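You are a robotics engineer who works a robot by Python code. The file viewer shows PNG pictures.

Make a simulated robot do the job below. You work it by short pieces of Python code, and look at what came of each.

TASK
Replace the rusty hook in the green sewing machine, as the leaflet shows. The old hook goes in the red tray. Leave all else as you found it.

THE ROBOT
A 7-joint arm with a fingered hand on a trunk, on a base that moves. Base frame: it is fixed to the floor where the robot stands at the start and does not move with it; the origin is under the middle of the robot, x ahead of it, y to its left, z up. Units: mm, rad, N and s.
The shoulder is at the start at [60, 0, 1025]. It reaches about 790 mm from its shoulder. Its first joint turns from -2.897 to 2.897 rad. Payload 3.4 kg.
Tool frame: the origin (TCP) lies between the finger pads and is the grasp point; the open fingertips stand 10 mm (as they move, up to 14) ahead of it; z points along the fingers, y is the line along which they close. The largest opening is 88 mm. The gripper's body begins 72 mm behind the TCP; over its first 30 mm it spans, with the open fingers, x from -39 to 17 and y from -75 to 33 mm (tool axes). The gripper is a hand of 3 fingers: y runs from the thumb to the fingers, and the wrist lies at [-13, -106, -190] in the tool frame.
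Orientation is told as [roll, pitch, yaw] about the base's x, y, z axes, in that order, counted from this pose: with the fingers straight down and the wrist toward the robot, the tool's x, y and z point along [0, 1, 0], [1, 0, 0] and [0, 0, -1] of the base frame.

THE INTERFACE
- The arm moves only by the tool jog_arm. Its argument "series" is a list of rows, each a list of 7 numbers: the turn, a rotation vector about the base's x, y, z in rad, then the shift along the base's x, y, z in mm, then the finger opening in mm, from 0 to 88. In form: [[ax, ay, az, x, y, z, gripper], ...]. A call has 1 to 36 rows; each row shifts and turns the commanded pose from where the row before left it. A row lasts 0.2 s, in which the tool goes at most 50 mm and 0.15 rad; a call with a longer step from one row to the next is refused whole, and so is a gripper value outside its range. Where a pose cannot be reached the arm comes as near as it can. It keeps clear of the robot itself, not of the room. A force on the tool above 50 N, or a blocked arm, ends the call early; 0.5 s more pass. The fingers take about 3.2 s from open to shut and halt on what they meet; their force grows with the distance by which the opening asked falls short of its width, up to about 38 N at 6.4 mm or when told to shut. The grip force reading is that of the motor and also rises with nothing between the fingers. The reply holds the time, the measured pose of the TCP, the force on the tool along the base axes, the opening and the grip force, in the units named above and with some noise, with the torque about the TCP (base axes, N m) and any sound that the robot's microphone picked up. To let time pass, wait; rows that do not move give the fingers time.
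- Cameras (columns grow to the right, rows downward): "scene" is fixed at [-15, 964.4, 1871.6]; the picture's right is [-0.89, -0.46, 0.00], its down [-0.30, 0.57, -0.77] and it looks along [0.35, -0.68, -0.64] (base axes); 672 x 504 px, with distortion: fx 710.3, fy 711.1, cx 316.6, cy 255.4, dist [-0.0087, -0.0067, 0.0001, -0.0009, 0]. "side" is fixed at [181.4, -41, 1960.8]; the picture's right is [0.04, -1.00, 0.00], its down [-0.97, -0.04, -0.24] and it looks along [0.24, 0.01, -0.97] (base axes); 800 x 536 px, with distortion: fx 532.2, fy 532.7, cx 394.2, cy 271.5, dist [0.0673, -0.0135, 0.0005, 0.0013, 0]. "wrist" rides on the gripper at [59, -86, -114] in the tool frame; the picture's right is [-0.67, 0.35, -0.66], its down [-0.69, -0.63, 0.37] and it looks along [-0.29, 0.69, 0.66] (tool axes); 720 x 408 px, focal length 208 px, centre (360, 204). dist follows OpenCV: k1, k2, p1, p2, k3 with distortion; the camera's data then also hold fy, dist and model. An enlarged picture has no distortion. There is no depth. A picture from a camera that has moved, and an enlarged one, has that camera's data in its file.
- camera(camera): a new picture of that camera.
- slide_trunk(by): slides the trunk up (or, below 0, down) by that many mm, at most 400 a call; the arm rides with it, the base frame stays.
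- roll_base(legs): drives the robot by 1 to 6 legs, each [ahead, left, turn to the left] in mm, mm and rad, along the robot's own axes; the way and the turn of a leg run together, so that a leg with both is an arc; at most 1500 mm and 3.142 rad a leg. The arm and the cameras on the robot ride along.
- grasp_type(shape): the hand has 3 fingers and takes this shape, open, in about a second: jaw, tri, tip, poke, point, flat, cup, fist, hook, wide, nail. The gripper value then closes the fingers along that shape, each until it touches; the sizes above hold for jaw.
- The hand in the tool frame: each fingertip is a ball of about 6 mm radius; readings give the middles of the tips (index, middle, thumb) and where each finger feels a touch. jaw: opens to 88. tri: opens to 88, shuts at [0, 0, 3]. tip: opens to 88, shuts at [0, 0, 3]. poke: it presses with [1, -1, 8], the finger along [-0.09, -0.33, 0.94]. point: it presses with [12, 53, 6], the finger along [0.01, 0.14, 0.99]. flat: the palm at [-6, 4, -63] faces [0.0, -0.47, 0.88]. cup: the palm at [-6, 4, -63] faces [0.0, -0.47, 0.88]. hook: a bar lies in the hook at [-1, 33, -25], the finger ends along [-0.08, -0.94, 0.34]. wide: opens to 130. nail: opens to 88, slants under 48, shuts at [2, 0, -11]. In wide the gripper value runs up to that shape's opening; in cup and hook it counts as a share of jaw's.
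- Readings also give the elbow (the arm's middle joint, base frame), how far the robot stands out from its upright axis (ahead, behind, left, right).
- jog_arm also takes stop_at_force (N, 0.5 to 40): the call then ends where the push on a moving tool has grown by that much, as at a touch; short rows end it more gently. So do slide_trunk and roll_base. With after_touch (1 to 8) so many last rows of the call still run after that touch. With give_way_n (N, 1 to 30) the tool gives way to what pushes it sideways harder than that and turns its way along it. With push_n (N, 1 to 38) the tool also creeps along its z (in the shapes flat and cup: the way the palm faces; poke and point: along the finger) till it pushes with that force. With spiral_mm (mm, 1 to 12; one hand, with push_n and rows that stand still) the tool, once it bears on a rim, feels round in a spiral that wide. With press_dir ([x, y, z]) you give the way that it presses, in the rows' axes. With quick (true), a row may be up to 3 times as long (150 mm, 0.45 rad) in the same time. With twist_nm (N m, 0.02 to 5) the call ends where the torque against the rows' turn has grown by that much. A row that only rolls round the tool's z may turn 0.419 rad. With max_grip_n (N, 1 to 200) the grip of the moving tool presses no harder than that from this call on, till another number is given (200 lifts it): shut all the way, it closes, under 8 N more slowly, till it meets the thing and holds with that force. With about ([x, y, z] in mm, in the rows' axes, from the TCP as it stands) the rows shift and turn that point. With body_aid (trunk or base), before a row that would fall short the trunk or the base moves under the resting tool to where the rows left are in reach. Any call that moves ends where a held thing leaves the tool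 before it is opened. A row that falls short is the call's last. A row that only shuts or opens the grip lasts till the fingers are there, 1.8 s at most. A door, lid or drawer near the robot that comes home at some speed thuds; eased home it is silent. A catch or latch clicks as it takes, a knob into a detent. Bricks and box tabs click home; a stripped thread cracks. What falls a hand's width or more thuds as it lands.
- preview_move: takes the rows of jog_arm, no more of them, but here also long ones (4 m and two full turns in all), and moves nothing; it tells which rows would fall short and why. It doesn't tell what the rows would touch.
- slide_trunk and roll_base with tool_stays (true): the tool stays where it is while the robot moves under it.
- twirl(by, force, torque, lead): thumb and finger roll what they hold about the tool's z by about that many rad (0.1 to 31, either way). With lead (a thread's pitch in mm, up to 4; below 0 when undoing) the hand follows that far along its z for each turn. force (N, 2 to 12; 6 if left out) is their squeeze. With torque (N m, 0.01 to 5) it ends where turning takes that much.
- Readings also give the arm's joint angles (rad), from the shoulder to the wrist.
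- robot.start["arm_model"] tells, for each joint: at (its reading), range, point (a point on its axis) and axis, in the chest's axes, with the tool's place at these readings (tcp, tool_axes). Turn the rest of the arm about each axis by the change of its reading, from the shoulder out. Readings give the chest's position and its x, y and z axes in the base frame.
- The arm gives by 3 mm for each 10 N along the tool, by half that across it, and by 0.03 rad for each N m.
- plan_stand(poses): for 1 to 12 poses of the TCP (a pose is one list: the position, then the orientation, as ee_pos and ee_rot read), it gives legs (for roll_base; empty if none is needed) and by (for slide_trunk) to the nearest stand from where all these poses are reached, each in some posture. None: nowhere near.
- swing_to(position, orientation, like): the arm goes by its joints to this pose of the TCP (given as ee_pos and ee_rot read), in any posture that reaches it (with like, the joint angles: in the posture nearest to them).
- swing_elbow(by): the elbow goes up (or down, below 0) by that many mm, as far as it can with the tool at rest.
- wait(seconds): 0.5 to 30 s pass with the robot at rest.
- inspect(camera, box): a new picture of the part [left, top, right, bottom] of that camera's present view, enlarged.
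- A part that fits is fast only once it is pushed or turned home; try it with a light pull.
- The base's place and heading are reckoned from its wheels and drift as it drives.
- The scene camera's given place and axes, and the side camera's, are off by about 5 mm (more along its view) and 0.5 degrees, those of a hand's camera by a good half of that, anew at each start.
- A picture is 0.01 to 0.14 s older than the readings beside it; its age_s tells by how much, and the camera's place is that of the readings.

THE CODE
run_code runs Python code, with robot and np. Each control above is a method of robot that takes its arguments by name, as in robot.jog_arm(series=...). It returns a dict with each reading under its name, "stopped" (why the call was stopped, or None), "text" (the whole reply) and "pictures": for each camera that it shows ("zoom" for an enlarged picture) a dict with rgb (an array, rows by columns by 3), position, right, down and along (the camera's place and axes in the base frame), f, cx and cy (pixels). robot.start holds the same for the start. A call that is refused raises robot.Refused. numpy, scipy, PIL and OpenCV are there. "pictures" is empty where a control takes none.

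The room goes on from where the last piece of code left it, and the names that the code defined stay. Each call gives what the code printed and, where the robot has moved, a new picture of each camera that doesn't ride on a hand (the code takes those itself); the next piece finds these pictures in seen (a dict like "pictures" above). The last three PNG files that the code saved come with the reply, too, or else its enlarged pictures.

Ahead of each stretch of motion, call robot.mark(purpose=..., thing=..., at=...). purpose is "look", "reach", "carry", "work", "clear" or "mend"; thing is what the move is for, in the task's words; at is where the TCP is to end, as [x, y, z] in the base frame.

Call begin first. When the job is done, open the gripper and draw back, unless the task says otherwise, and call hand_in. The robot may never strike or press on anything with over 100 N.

Request:
begin()

```text
The code runs in /workdir/runs/start0.
clock: 0.0
ee_pos: [273.5, -316.7, 1189.0]
ee_rot: [0.0, 0.0, 0.001]
force: [-0.5, -0.4, 0.4]
torque: [0.01, -0.01, 0.01]
finger_gap: 87.6
gripper_force: 0.1
shape: jaw
fingertips: [[5.2, 49.2, 3.2], [-9.3, 50.2, 2.8], [0.5, -50.1, 1.4]]
joint angles: [1.33, 0.058, 0.082, 1.311, 0.604, 1.545, -1.194]
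elbow: [73.2, -46.9, 1280.7]
trunk travel left (down, up): [-498.0, 92.0]
robot x, y, heading: [0.3, -3.8, 0.003]
stands out: [337.0, 266.0, 280.0, 375.0]
chest position: [0.1, 0.6, 1024.4]
chest axes: [[1.0, 0.0, 0.0007], [0.0, 1.0, -0.0001], [-0.0007, 0.0001, 1.0]]
at 0 s; pictures: scene, side
```

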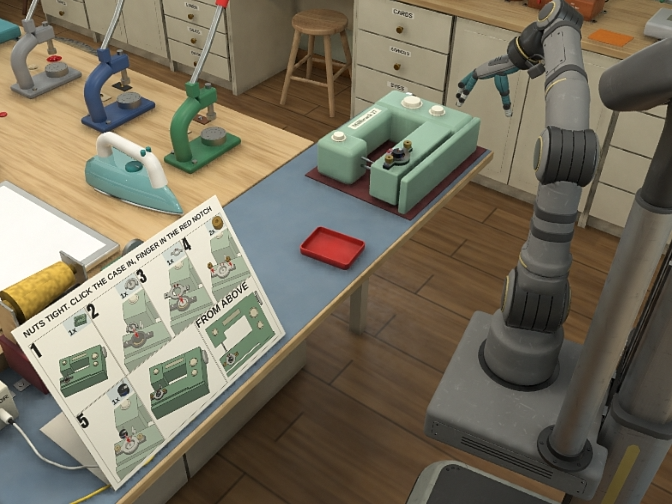

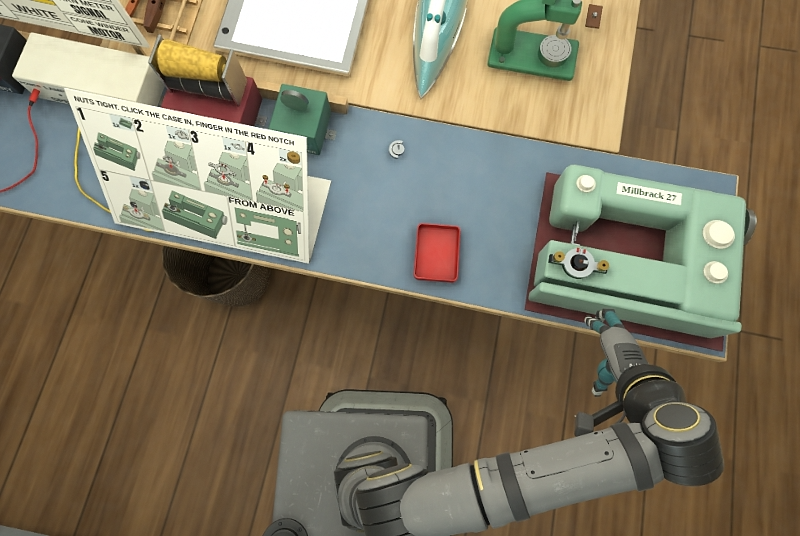

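```python
from PIL import Image
def save(r,name,key=None):
    p=r['pictures'] if 'pictures' in r else r
    k=key or list(p.keys())[0]
    Image.fromarray(np.array(p[k]['rgb']).astype(np.uint8)).save(name)
    return p[k]
a=save(robot.inspect(camera='scene',box=[0,180,300,500]),'a.png')
b=save(robot.inspect(camera='side',box=[60,80,330,270]),'b.png')
c=save(robot.inspect(camera='side',box=[530,210,640,300]),'c.png')
print({k:v for k,v in c.items() if k!='rgb'}, c['rgb'].shape)
print(robot.start.keys()); print(robot.start['arm_model'])
```

```text
{'position': array([ 181.4,  -41. , 1960.8]), 'right': array([ 0.0408, -0.9992,  0.    ]), 'down': array([-0.969 , -0.0395, -0.2439]), 'along': array([ 0.2437,  0.0099, -0.9698]), 'f': 3199.7, 'cx': -733.9, 'cy': 367.4, 'age_s': 0.047} (538, 800, 3)
dict_keys(['stopped', 'text', 'clock', 'ee_pos', 'ee_rot', 'force', 'torque', 'finger_gap', 'gripper_force', 'shape', 'fingertips', 'joint angles', 'elbow', 'trunk travel left (down, up)', 'robot x, y, heading', 'stands out', 'chest position', 'chest axes', 'pictures', 'arm_model'])
{'at': [1.32994, 0.05829, 0.08116, 1.31109, 0.60319, 1.54479, -1.1945], 'range': [[-2.86234, 2.86234], [-1.46608, 2.05949], [-2.56563, 2.56563], [0.03491, 2.56563], [-2.86234, 2.86234], [-2.00713, 2.00713], [-3.00197, 3.00197]], 'point': [[60.6, 0.0, -153.2], [60.7, -0.1, 0.3], [61.9, -4.5, 78.3], [75.4, -47.2, 258.2], [103.8, -133.2, 311.7], [169.1, -329.6, 353.9], [211.2, -329.6, 298.0]], 'axis': [[-0.0007, 0.0001, -1.0], [0.9711, 0.2385, -0.0007], [0.0146, -0.0566, 0.9983], [0.9486, 0.3163, 0.0041], [0.3092, -0.9297, 0.1999], [0.7432, 0.3674, 0.5592], [0.6012, 0.0001, -0.7991]], 'slides': [False, False, False, False, False, False, False], 'tcp': [274.9, -316.9, 164.0], 'tool_axes': [[0.0, 1.0, 0.0001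], [1.0, 0.0, -0.0008], [-0.0008, 0.0001, -1.0]]}
at 0 s; pictures: a.png, b.png, c.png
```

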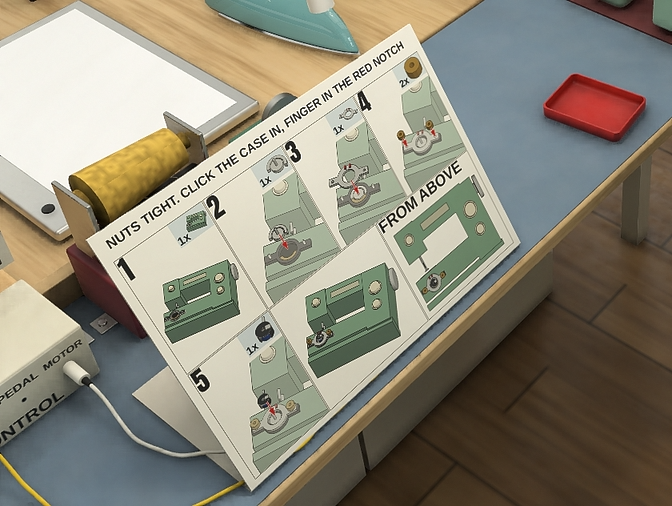

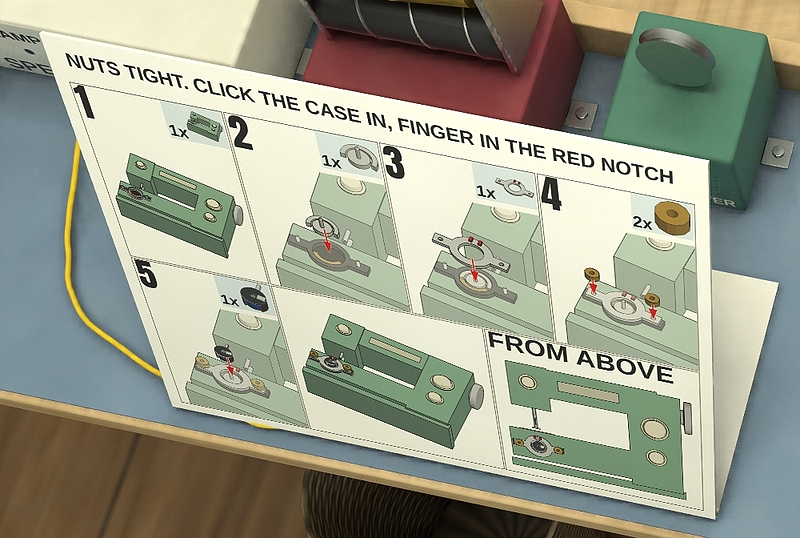

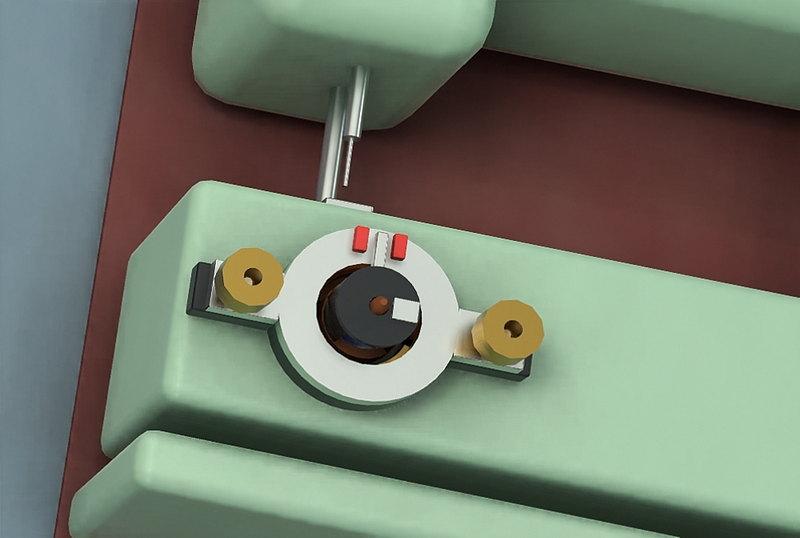

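```python
def zoom(cam,box,name,scale=1):
    r=robot.inspect(camera=cam,box=box)
    p=r['pictures']['zoom']
    im=Image.fromarray(np.array(p['rgb']).astype(np.uint8))
    if scale!=1: im=im.resize((int(im.width*scale),int(im.height*scale)),Image.LANCZOS)
    im.save(name); return p
a=zoom('side',[135,115,215,190],'a.png',1.5)
b=zoom('side',[195,130,305,210],'b.png',1.5)
c=zoom('side',[100,165,190,230],'c.png',1.5)
```

```text
at 0 s; pictures: a.png, b.png, c.png
```

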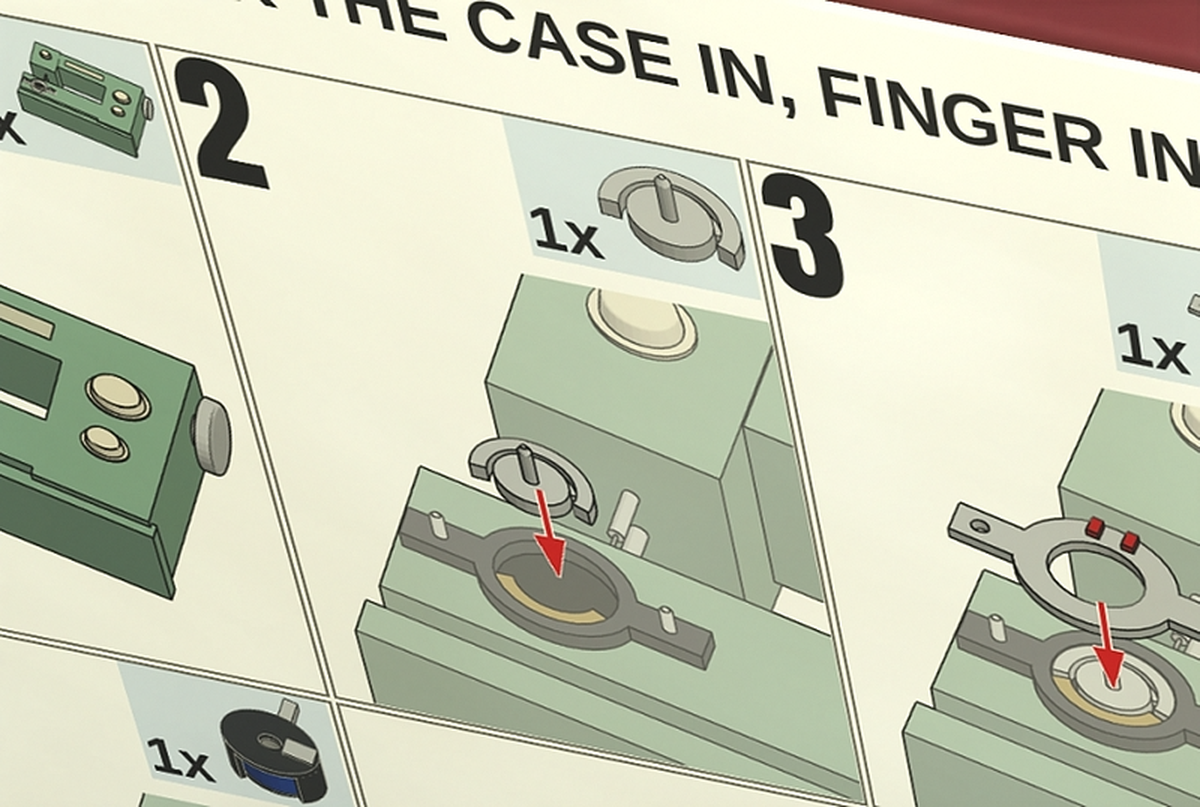

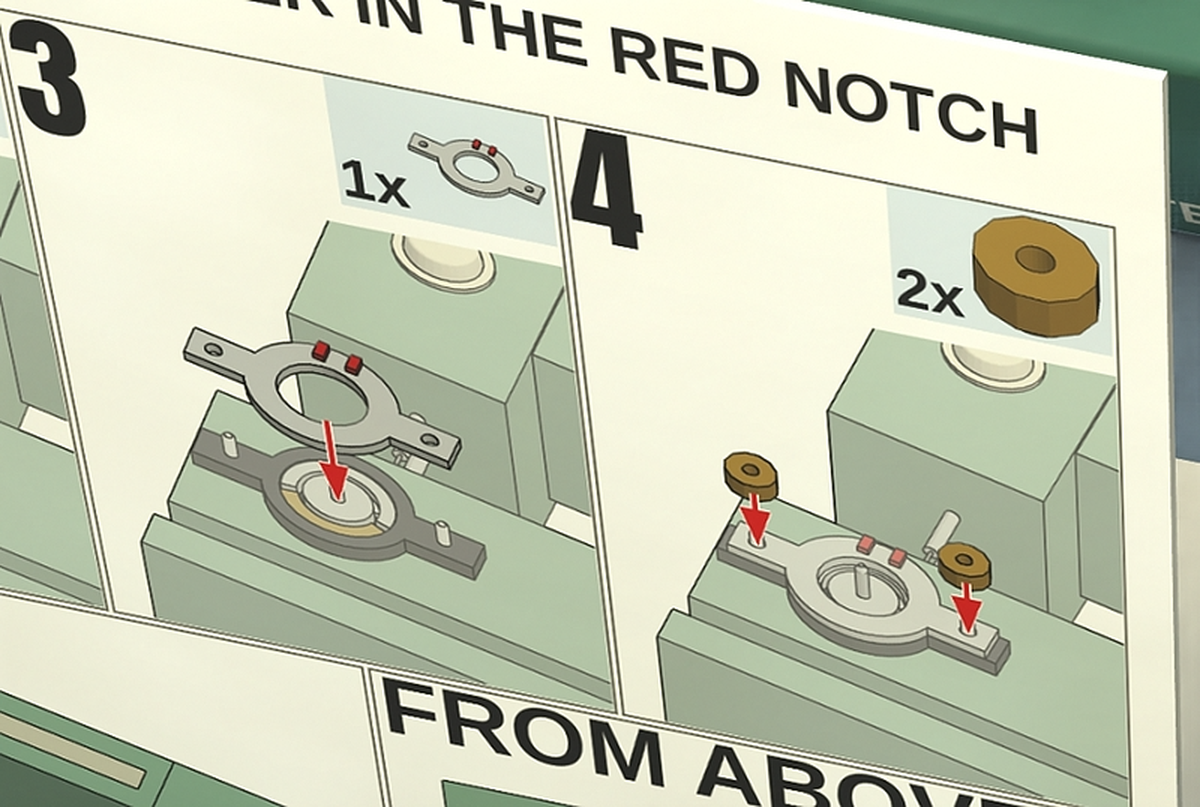

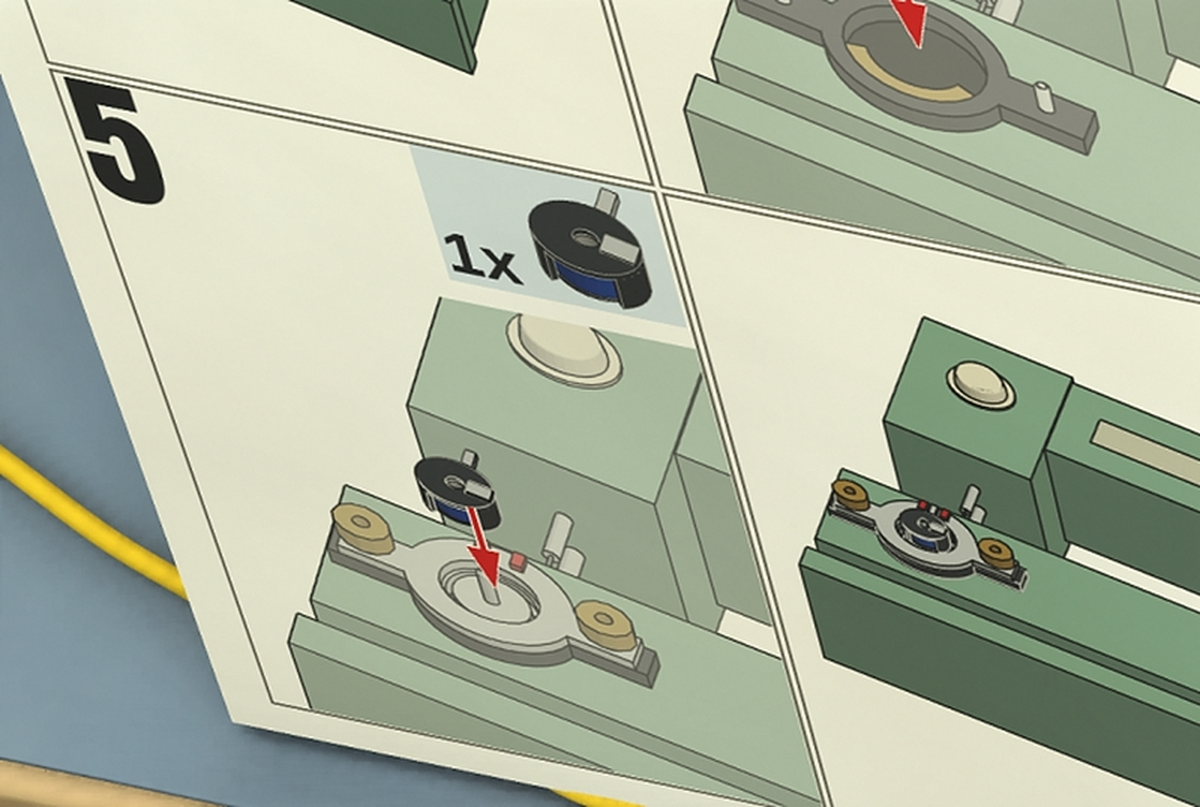

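```python
a=zoom('scene',[105,270,190,375],'a.png',1.5)
b=zoom('scene',[150,210,250,325],'b.png',1.5)
c=zoom('scene',[95,375,175,470],'c.png',1.5)
```

```text
at 0 s; pictures: a.png, b.png, c.png
```

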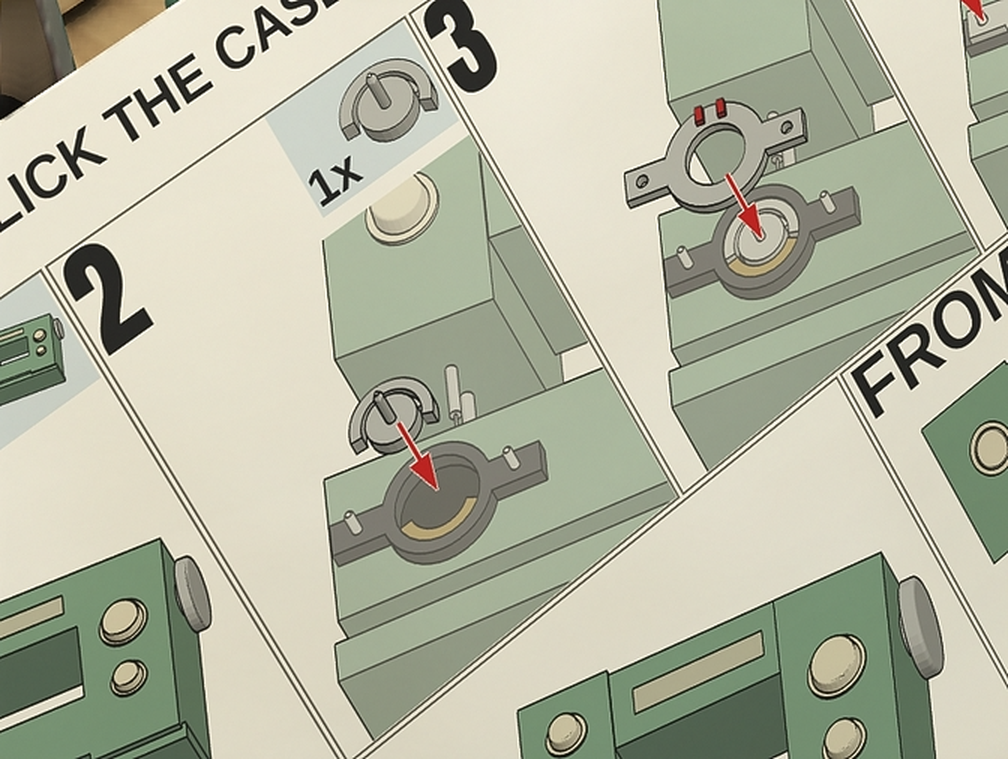

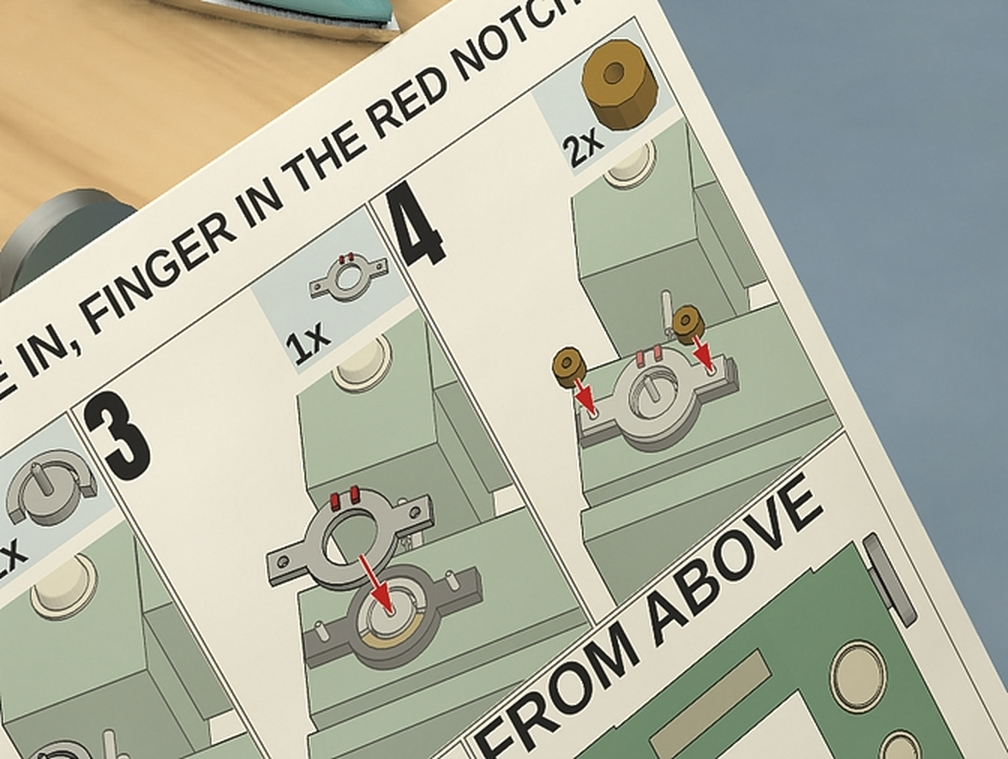

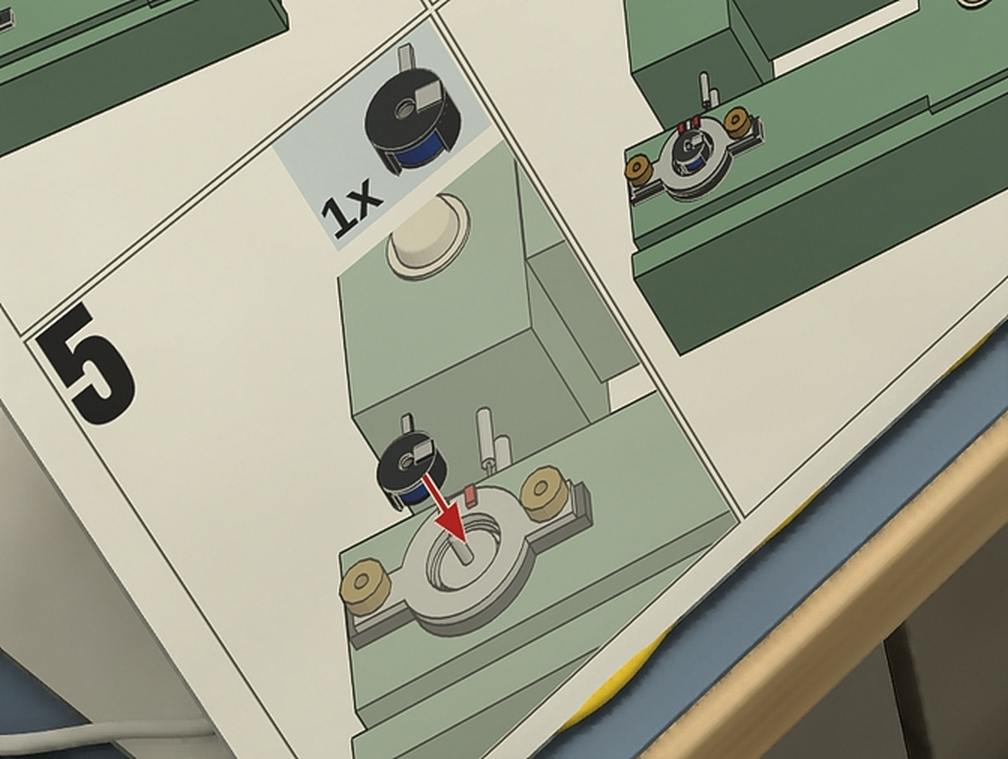

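```python
zs1=zoom('scene',[365,130,435,182],'a.png',1.5)
zh=zoom('side',[372,132,422,166],'b.png',1)
zd=zoom('side',[542,238,617,288],'c.png',1.5)
```

```text
at 0 s; pictures: a.png, b.png, c.png
```

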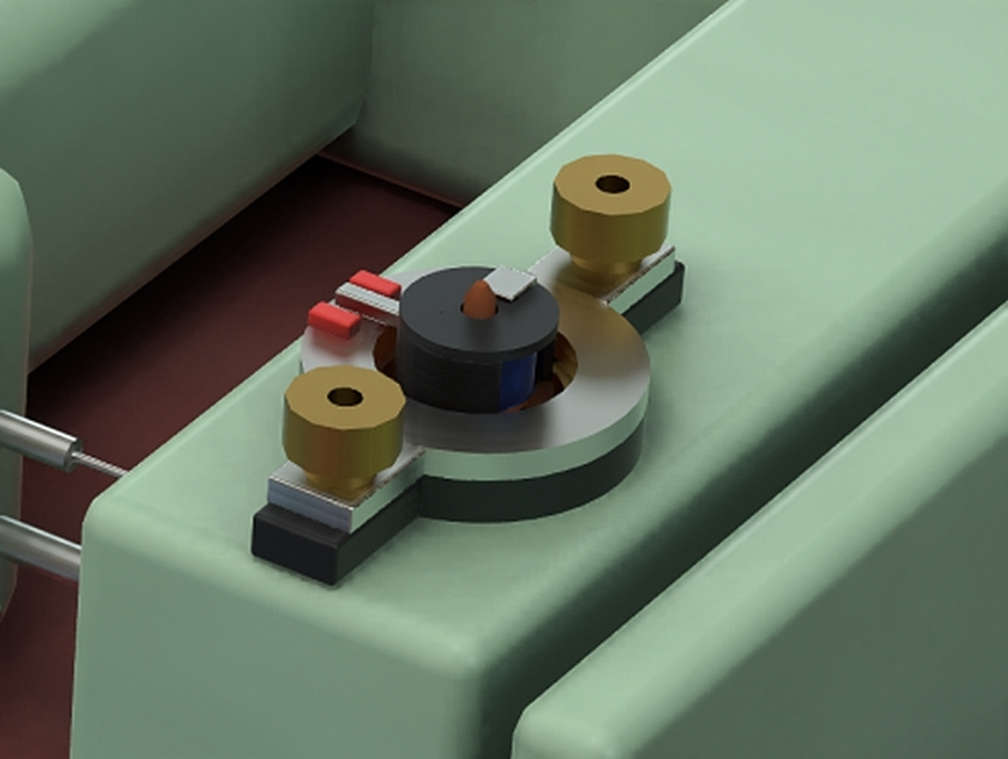

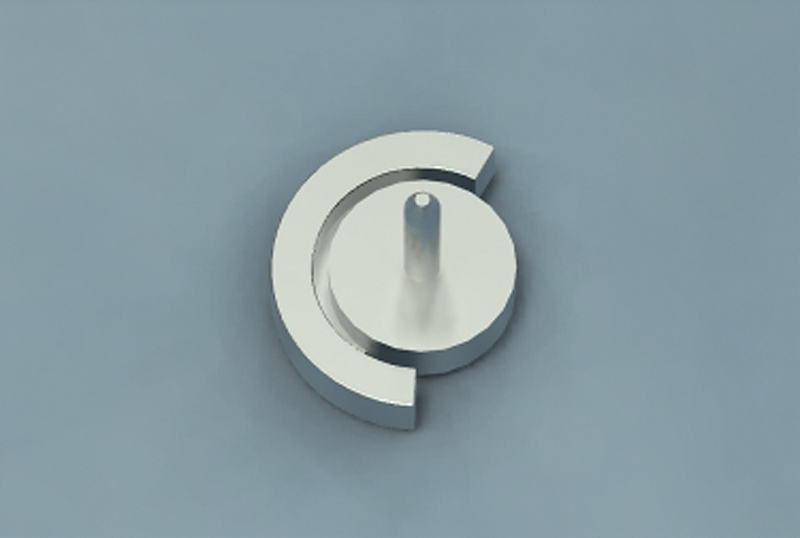

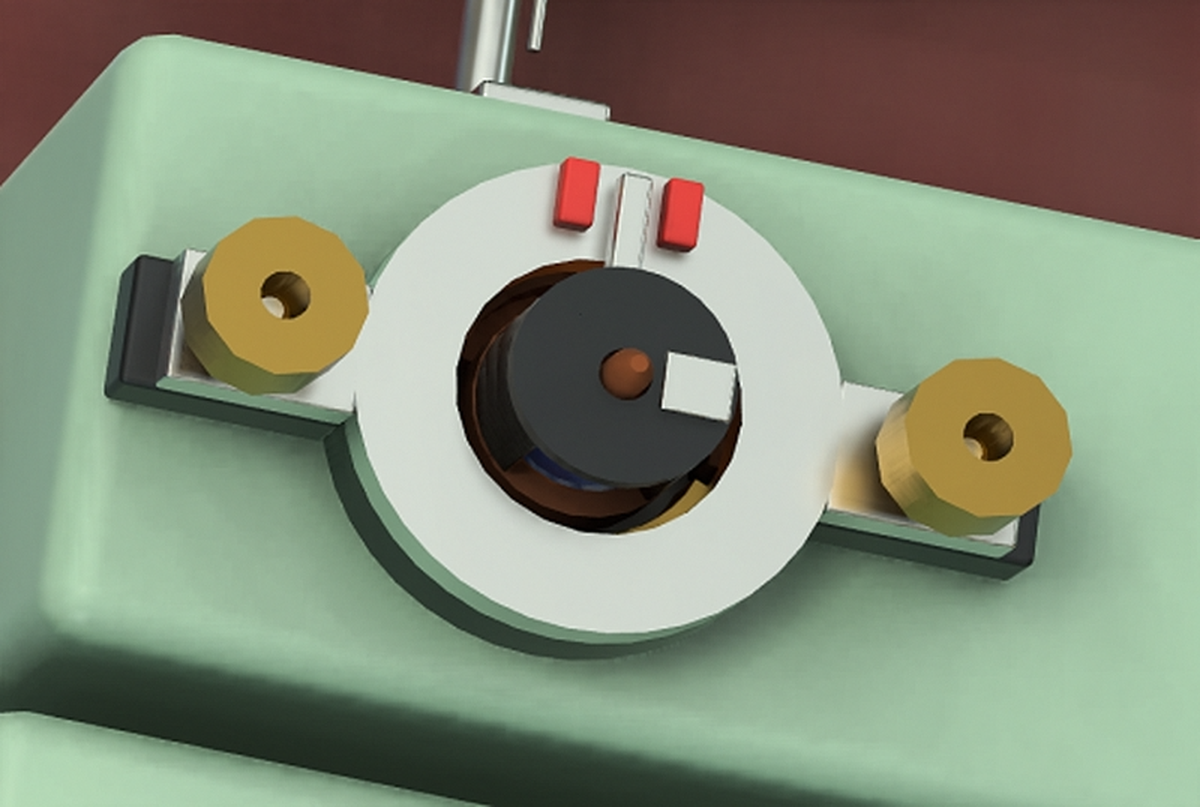

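```python
def ray(p,u,v,s=1):
    # pixel coordinates in picture scaled by s
    u=(u+0.5)/s-0.5; v=(v+0.5)/s-0.5
    d=np.array(p['along'])+np.array(p['right'])*(u-p['cx'])/p['f']+np.array(p['down'])*(v-p['cy'])/p.get('fy',p['f'])
    return np.array(p['position'],float),d/np.linalg.norm(d)
def tri(*rays):
    A=np.zeros((3,3));b=np.zeros(3)
    for o,d in rays:
        M=np.eye(3)-np.outer(d,d);A+=M;b+=M@o
    x=np.linalg.solve(A,b)
    return x,[float(np.linalg.norm(np.cross(x-o,d))) for o,d in rays]
def onz(r,z):
    o,d=r; return o+d*(z-o[2])/d[2]
def proj(p,x,s=1):
    q=np.array(x,float)-p['position']; z=q@p['along']
    u=p['cx']+p['f']*(q@p['right'])/z; v=p['cy']+p.get('fy',p['f'])*(q@p['down'])/z
    return np.array([(u+.5)*s-.5,(v+.5)*s-.5])
np.set_printoptions(precision=2,suppress=True)
pts={'nutL':((345,397),(286,295)),'nutR':((612,184),(988,437)),'pin':((481,283),(638,362)),'latch':((510,282),(699,386)),'redL':((333,314),(579,190)),'redR':((374,281),(682,212))}
for k,(a_,b_) in pts.items():
    x,e=tri(ray(zs1,*a_,1.5),ray(zd,*b_,1.5));print(k,x,e)
t1=zoom('scene',[292,215,372,275],'a.png',1)
t2=zoom('side',[392,218,492,288],'b.png',1)
w=robot.camera(camera='wrist');wp=save(w,'c.png');print({k:v for k,v in wp.items() if k!='rgb'})
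```

```text
nutL [ 467.64 -333.01 1011.39] [6.3116897846114055, 6.311689784611328]
nutR [ 454.04 -411.79 1012.07] [6.458214459797602, 6.45821445979751]
pin [ 460.86 -372.22 1012.94] [6.29799108760452, 6.297991087604436]
latch [ 459.13 -380.35 1009.31] [6.083762449073411, 6.0837624490732365]
redL [ 484.77 -370.43 1001.25] [6.4252149831716645, 6.425214983171575]
redR [ 482.48 -382.01 1001.8 ] [6.478666697233001, 6.478666697232885]
{'position': array([ 187.1, -258.5, 1302.1]), 'right': array([ 0.35, -0.67,  0.65]), 'down': array([-0.63, -0.69, -0.37]), 'along': array([ 0.69, -0.28, -0.66]), 'f': 207.7, 'cx': 360.0, 'cy': 204.0, 'age_s': 0.056}
at 0 s; pictures: a.png, b.png, c.png
```

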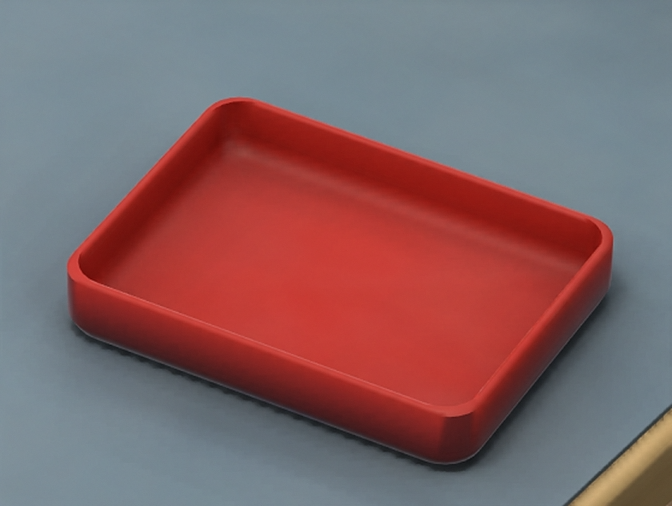

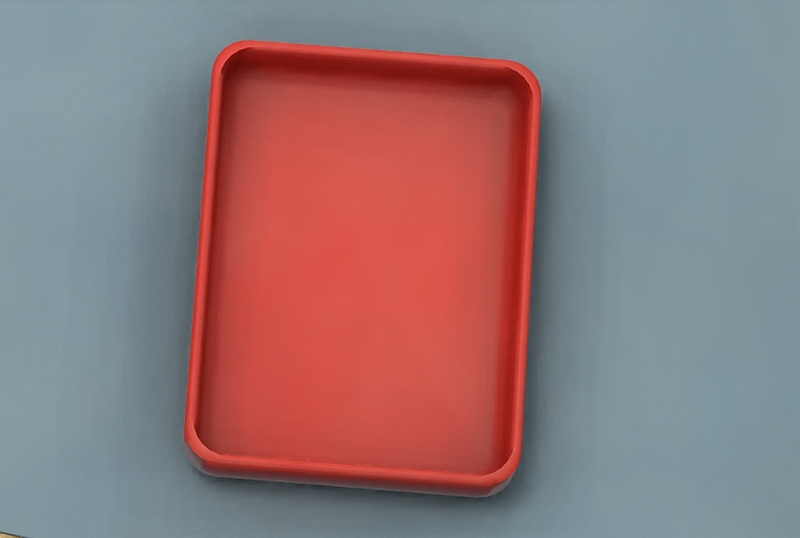

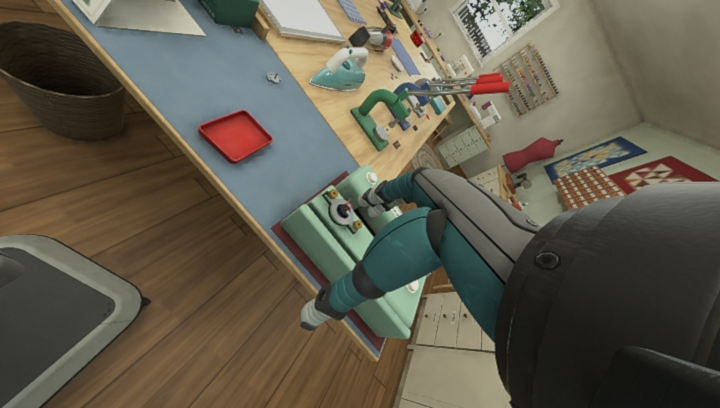

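```python
f1=zoom('scene',[445,60,535,125],'a.png',1.5)
f2=zoom('side',[545,300,675,400],'b.png',1.5)
f3=zoom('wrist',[300,170,420,240],'c.png',1.5)
print({k:v for k,v in f3.items() if k!='rgb'},f3['rgb'].shape)
print(robot.start['text'])
```

```text
{'position': array([ 187.1, -258.5, 1302.1]), 'right': array([ 0.35, -0.67,  0.65]), 'down': array([-0.63, -0.69, -0.37]), 'along': array([ 0.69, -0.28, -0.66]), 'f': 1210.6, 'cx': 360.0, 'cy': 198.2, 'age_s': 0.056} (408, 720, 3)
clock: 0.0
ee_pos: [273.5, -316.7, 1189.0]
ee_rot: [0.0, 0.0, 0.001]
force: [-0.5, -0.4, 0.4]
torque: [0.01, -0.01, 0.01]
finger_gap: 87.6
gripper_force: 0.1
shape: jaw
fingertips: [[5.2, 49.2, 3.2], [-9.3, 50.2, 2.8], [0.5, -50.1, 1.4]]
joint angles: [1.33, 0.058, 0.082, 1.311, 0.604, 1.545, -1.194]
elbow: [73.2, -46.9, 1280.7]
trunk travel left (down, up): [-498.0, 92.0]
robot x, y, heading: [0.3, -3.8, 0.003]
stands out: [337.0, 266.0, 280.0, 375.0]
chest position: [0.1, 0.6, 1024.4]
chest axes: [[1.0, 0.0, 0.0007], [0.0, 1.0, -0.0001], [-0.0007, 0.0001, 1.0]]
at 0 s; pictures: a.png, b.png, c.png
```

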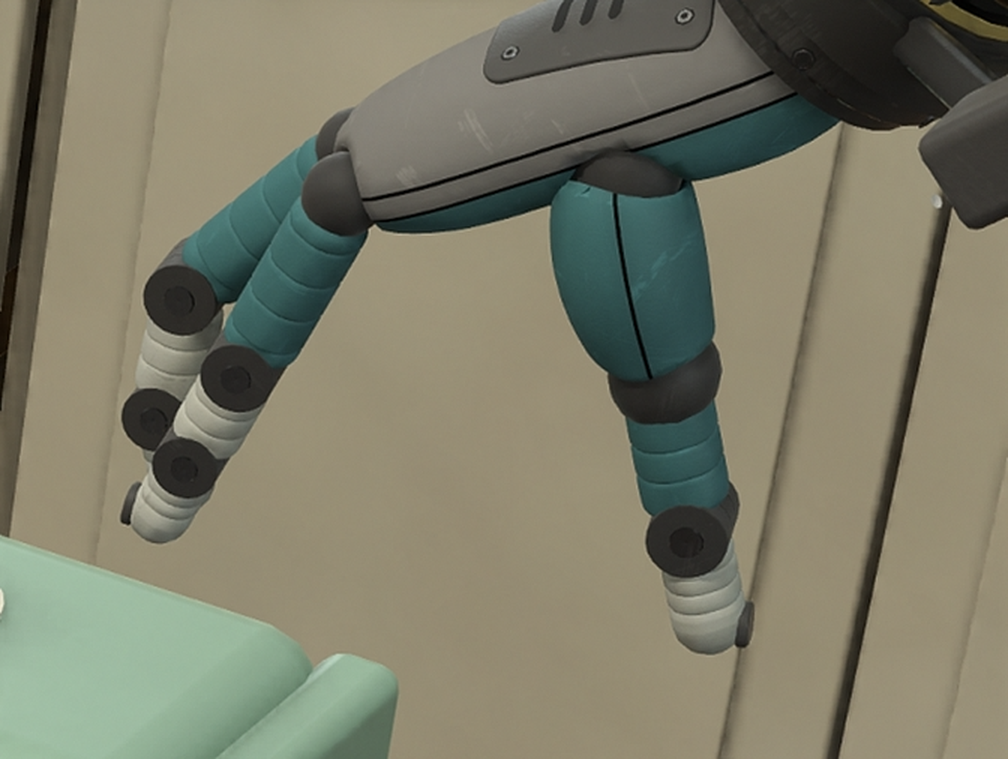

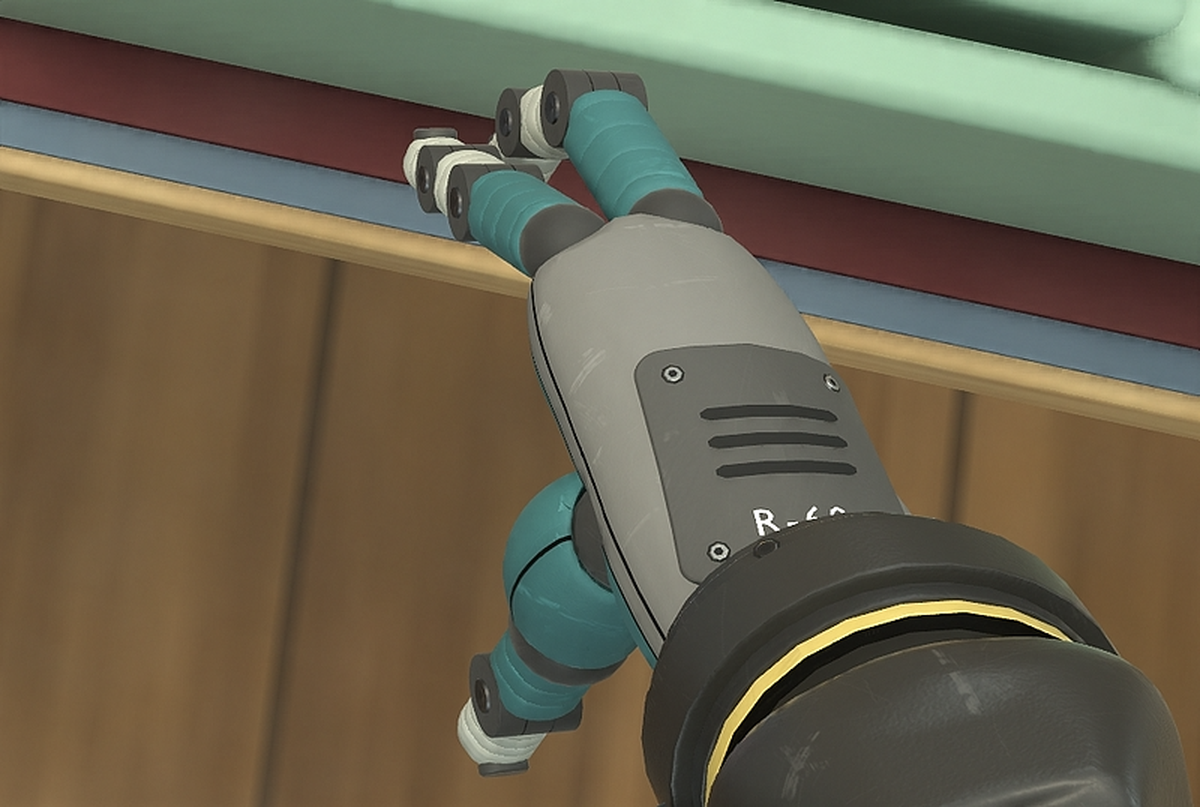

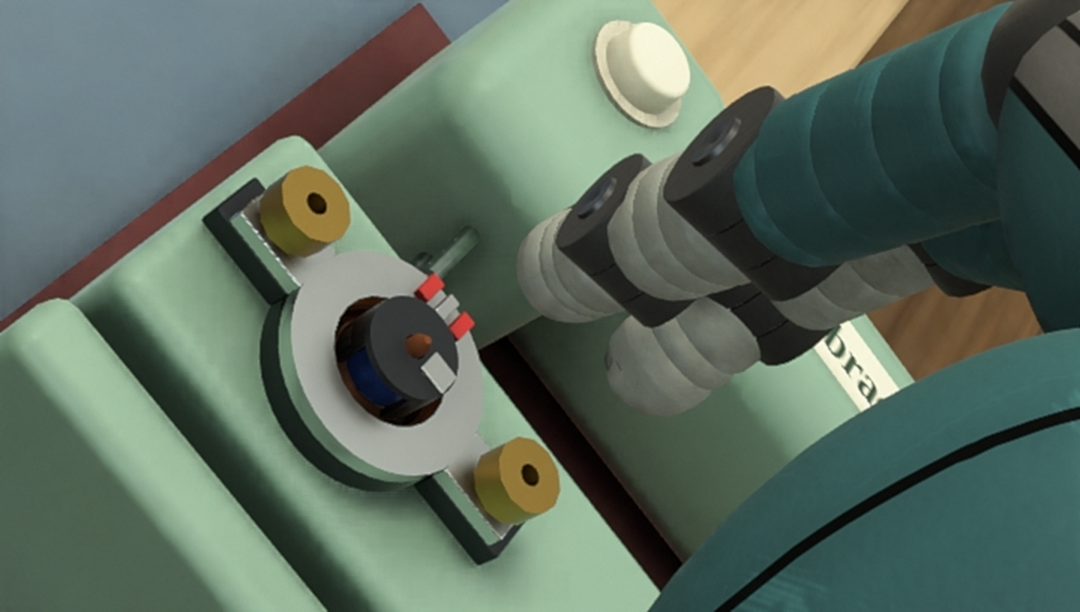

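```python
from scipy.spatial.transform import Rotation as Rot
from PIL import ImageDraw
np.set_printoptions(precision=3,suppress=True)
R0=np.array([[0,1,0],[1,0,0],[0,0,-1]],float).T
def Rtool(rpy): return Rot.from_euler('xyz',rpy).as_matrix()@R0
def tips(r):
    return np.array(r['ee_pos'])+np.array(r['fingertips'])@Rtool(r['ee_rot']).T
def overlay(p,name,circles=(),s=1.5,crop=None,lines=()):
    im=Image.fromarray(np.array(p['rgb']).astype(np.uint8))
    im=im.resize((int(im.width*s),int(im.height*s)),Image.LANCZOS)
    d=ImageDraw.Draw(im)
    for x,rad in circles:
        u=proj(p,x,s); rr=rad*p['f']*s/((np.array(x)-p['position'])@p['along'])
        d.ellipse([u[0]-rr,u[1]-rr,u[0]+rr,u[1]+rr],outline=(255,0,255))
        d.line([u[0]-3,u[1],u[0]+3,u[1]],fill=(255,0,0));d.line([u[0],u[1]-3,u[0],u[1]+3],fill=(255,0,0))
    for L in lines:
        d.line([tuple(proj(p,x,s)) for x in L],fill=(255,0,255))
    if crop: im=im.crop(crop)
    im.save(name)
T=tips(robot.start);print(T)
for p,n in ((f1,'a.png'),(f2,'b.png'),(f3,'c.png')):
    overlay(p,n,[(t,6) for t in T]);print([proj(p,t,1.5) for t in T], p['f'])
print({k:v for k,v in f3.items() if k!='rgb'})
```

```text
[[ 322.695 -311.451 1185.8  ]
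 [ 323.709 -325.95  1186.2  ]
 [ 223.4   -316.25  1187.6  ]]
[array([165.864, 540.756]), array([186.6  , 503.533]), array([716.156, 644.655])] 5276.8
[array([397.998, 120.255]), array([478.825, 117.575]), array([454.564, 680.395])] 2884.4
[array([605.458, 234.615]), array([702.388, 323.231]), array([ 175.896, 1205.716])] 1210.6
{'position': array([ 187.1, -258.5, 1302.1]), 'right': array([ 0.349, -0.671,  0.654]), 'down': array([-0.629, -0.685, -0.367]), 'along': array([ 0.694, -0.284, -0.661]), 'f': 1210.6, 'cx': 360.0, 'cy': 198.2, 'age_s': 0.056}
at 0 s; pictures: a.png, b.png, c.png
```

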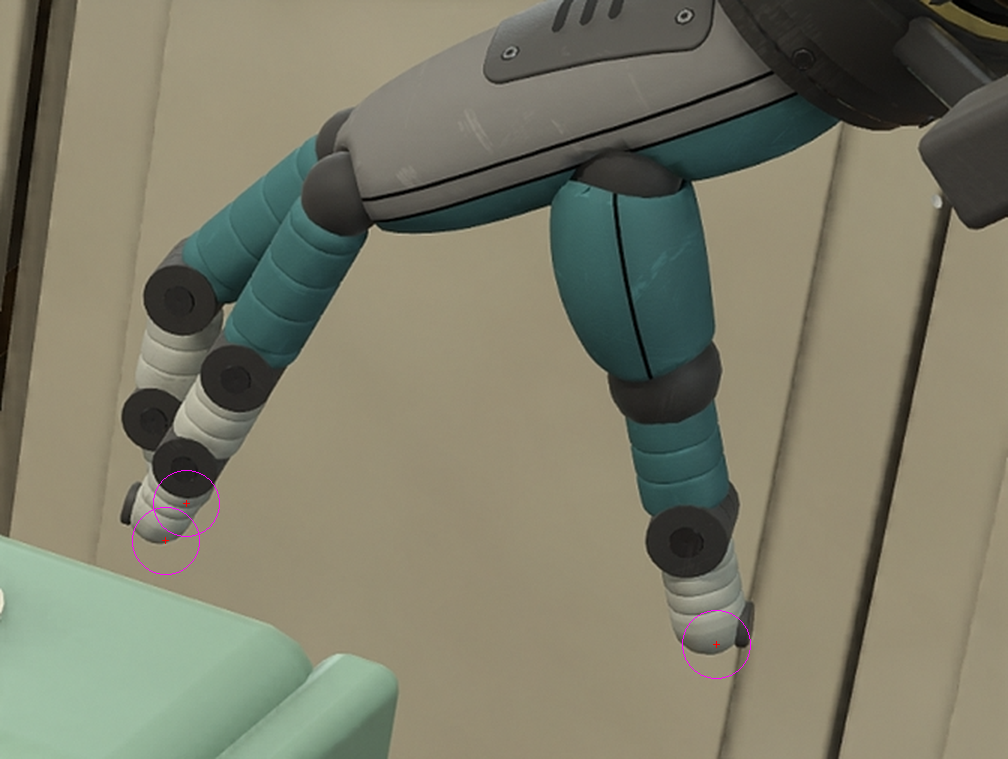

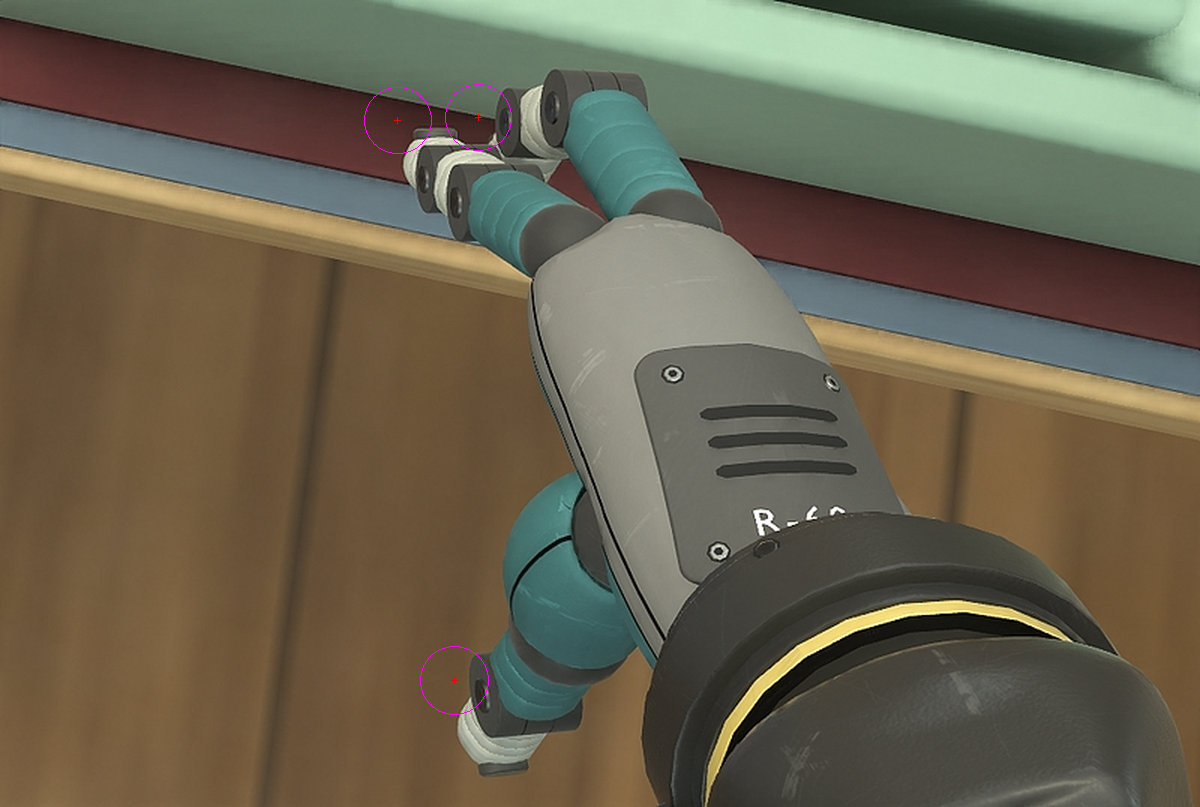

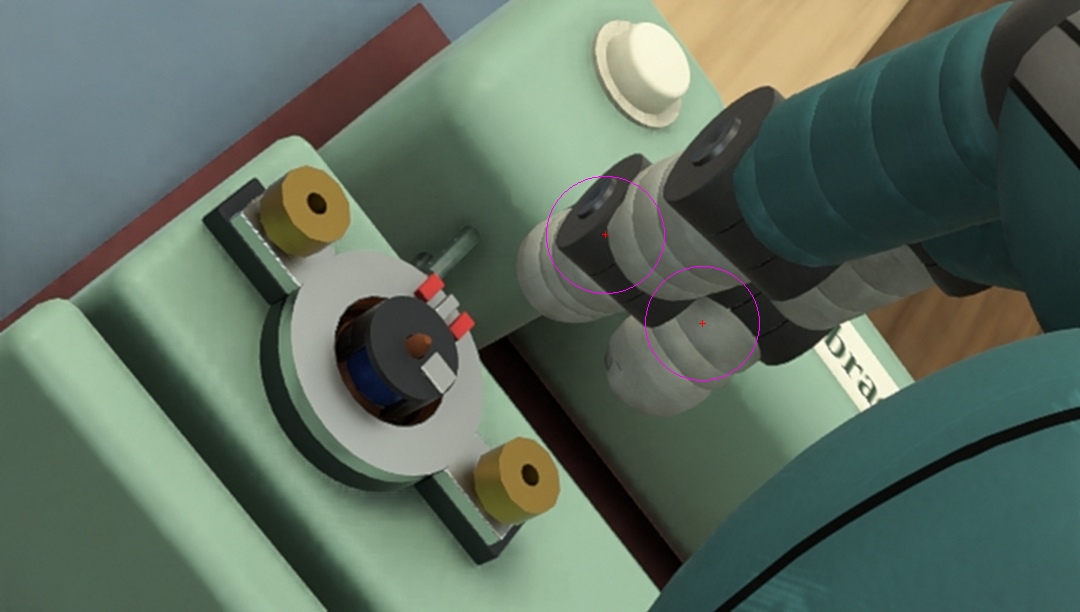

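```python
for i in range(3):
    r=robot.camera(camera='wrist');print(r['text'],r['pictures']['wrist']['position'],r['pictures']['wrist']['along'].tolist())
g1=zoom('wrist',[260,280,380,350],'a.png',1.5)
g2=zoom('wrist',[215,45,335,115],'b.png',1.5)
g3=zoom('wrist',[175,100,295,170],'c.png',1.5)
```

```text
taken [ 187.1 -258.5 1302.1] [0.6943, -0.2843, -0.6613]
taken [ 187.1 -258.5 1302.1] [0.6943, -0.2843, -0.6613]
taken [ 187.1 -258.5 1302.1] [0.6943, -0.2843, -0.6613]
at 0 s; pictures: a.png, b.png, c.png
```

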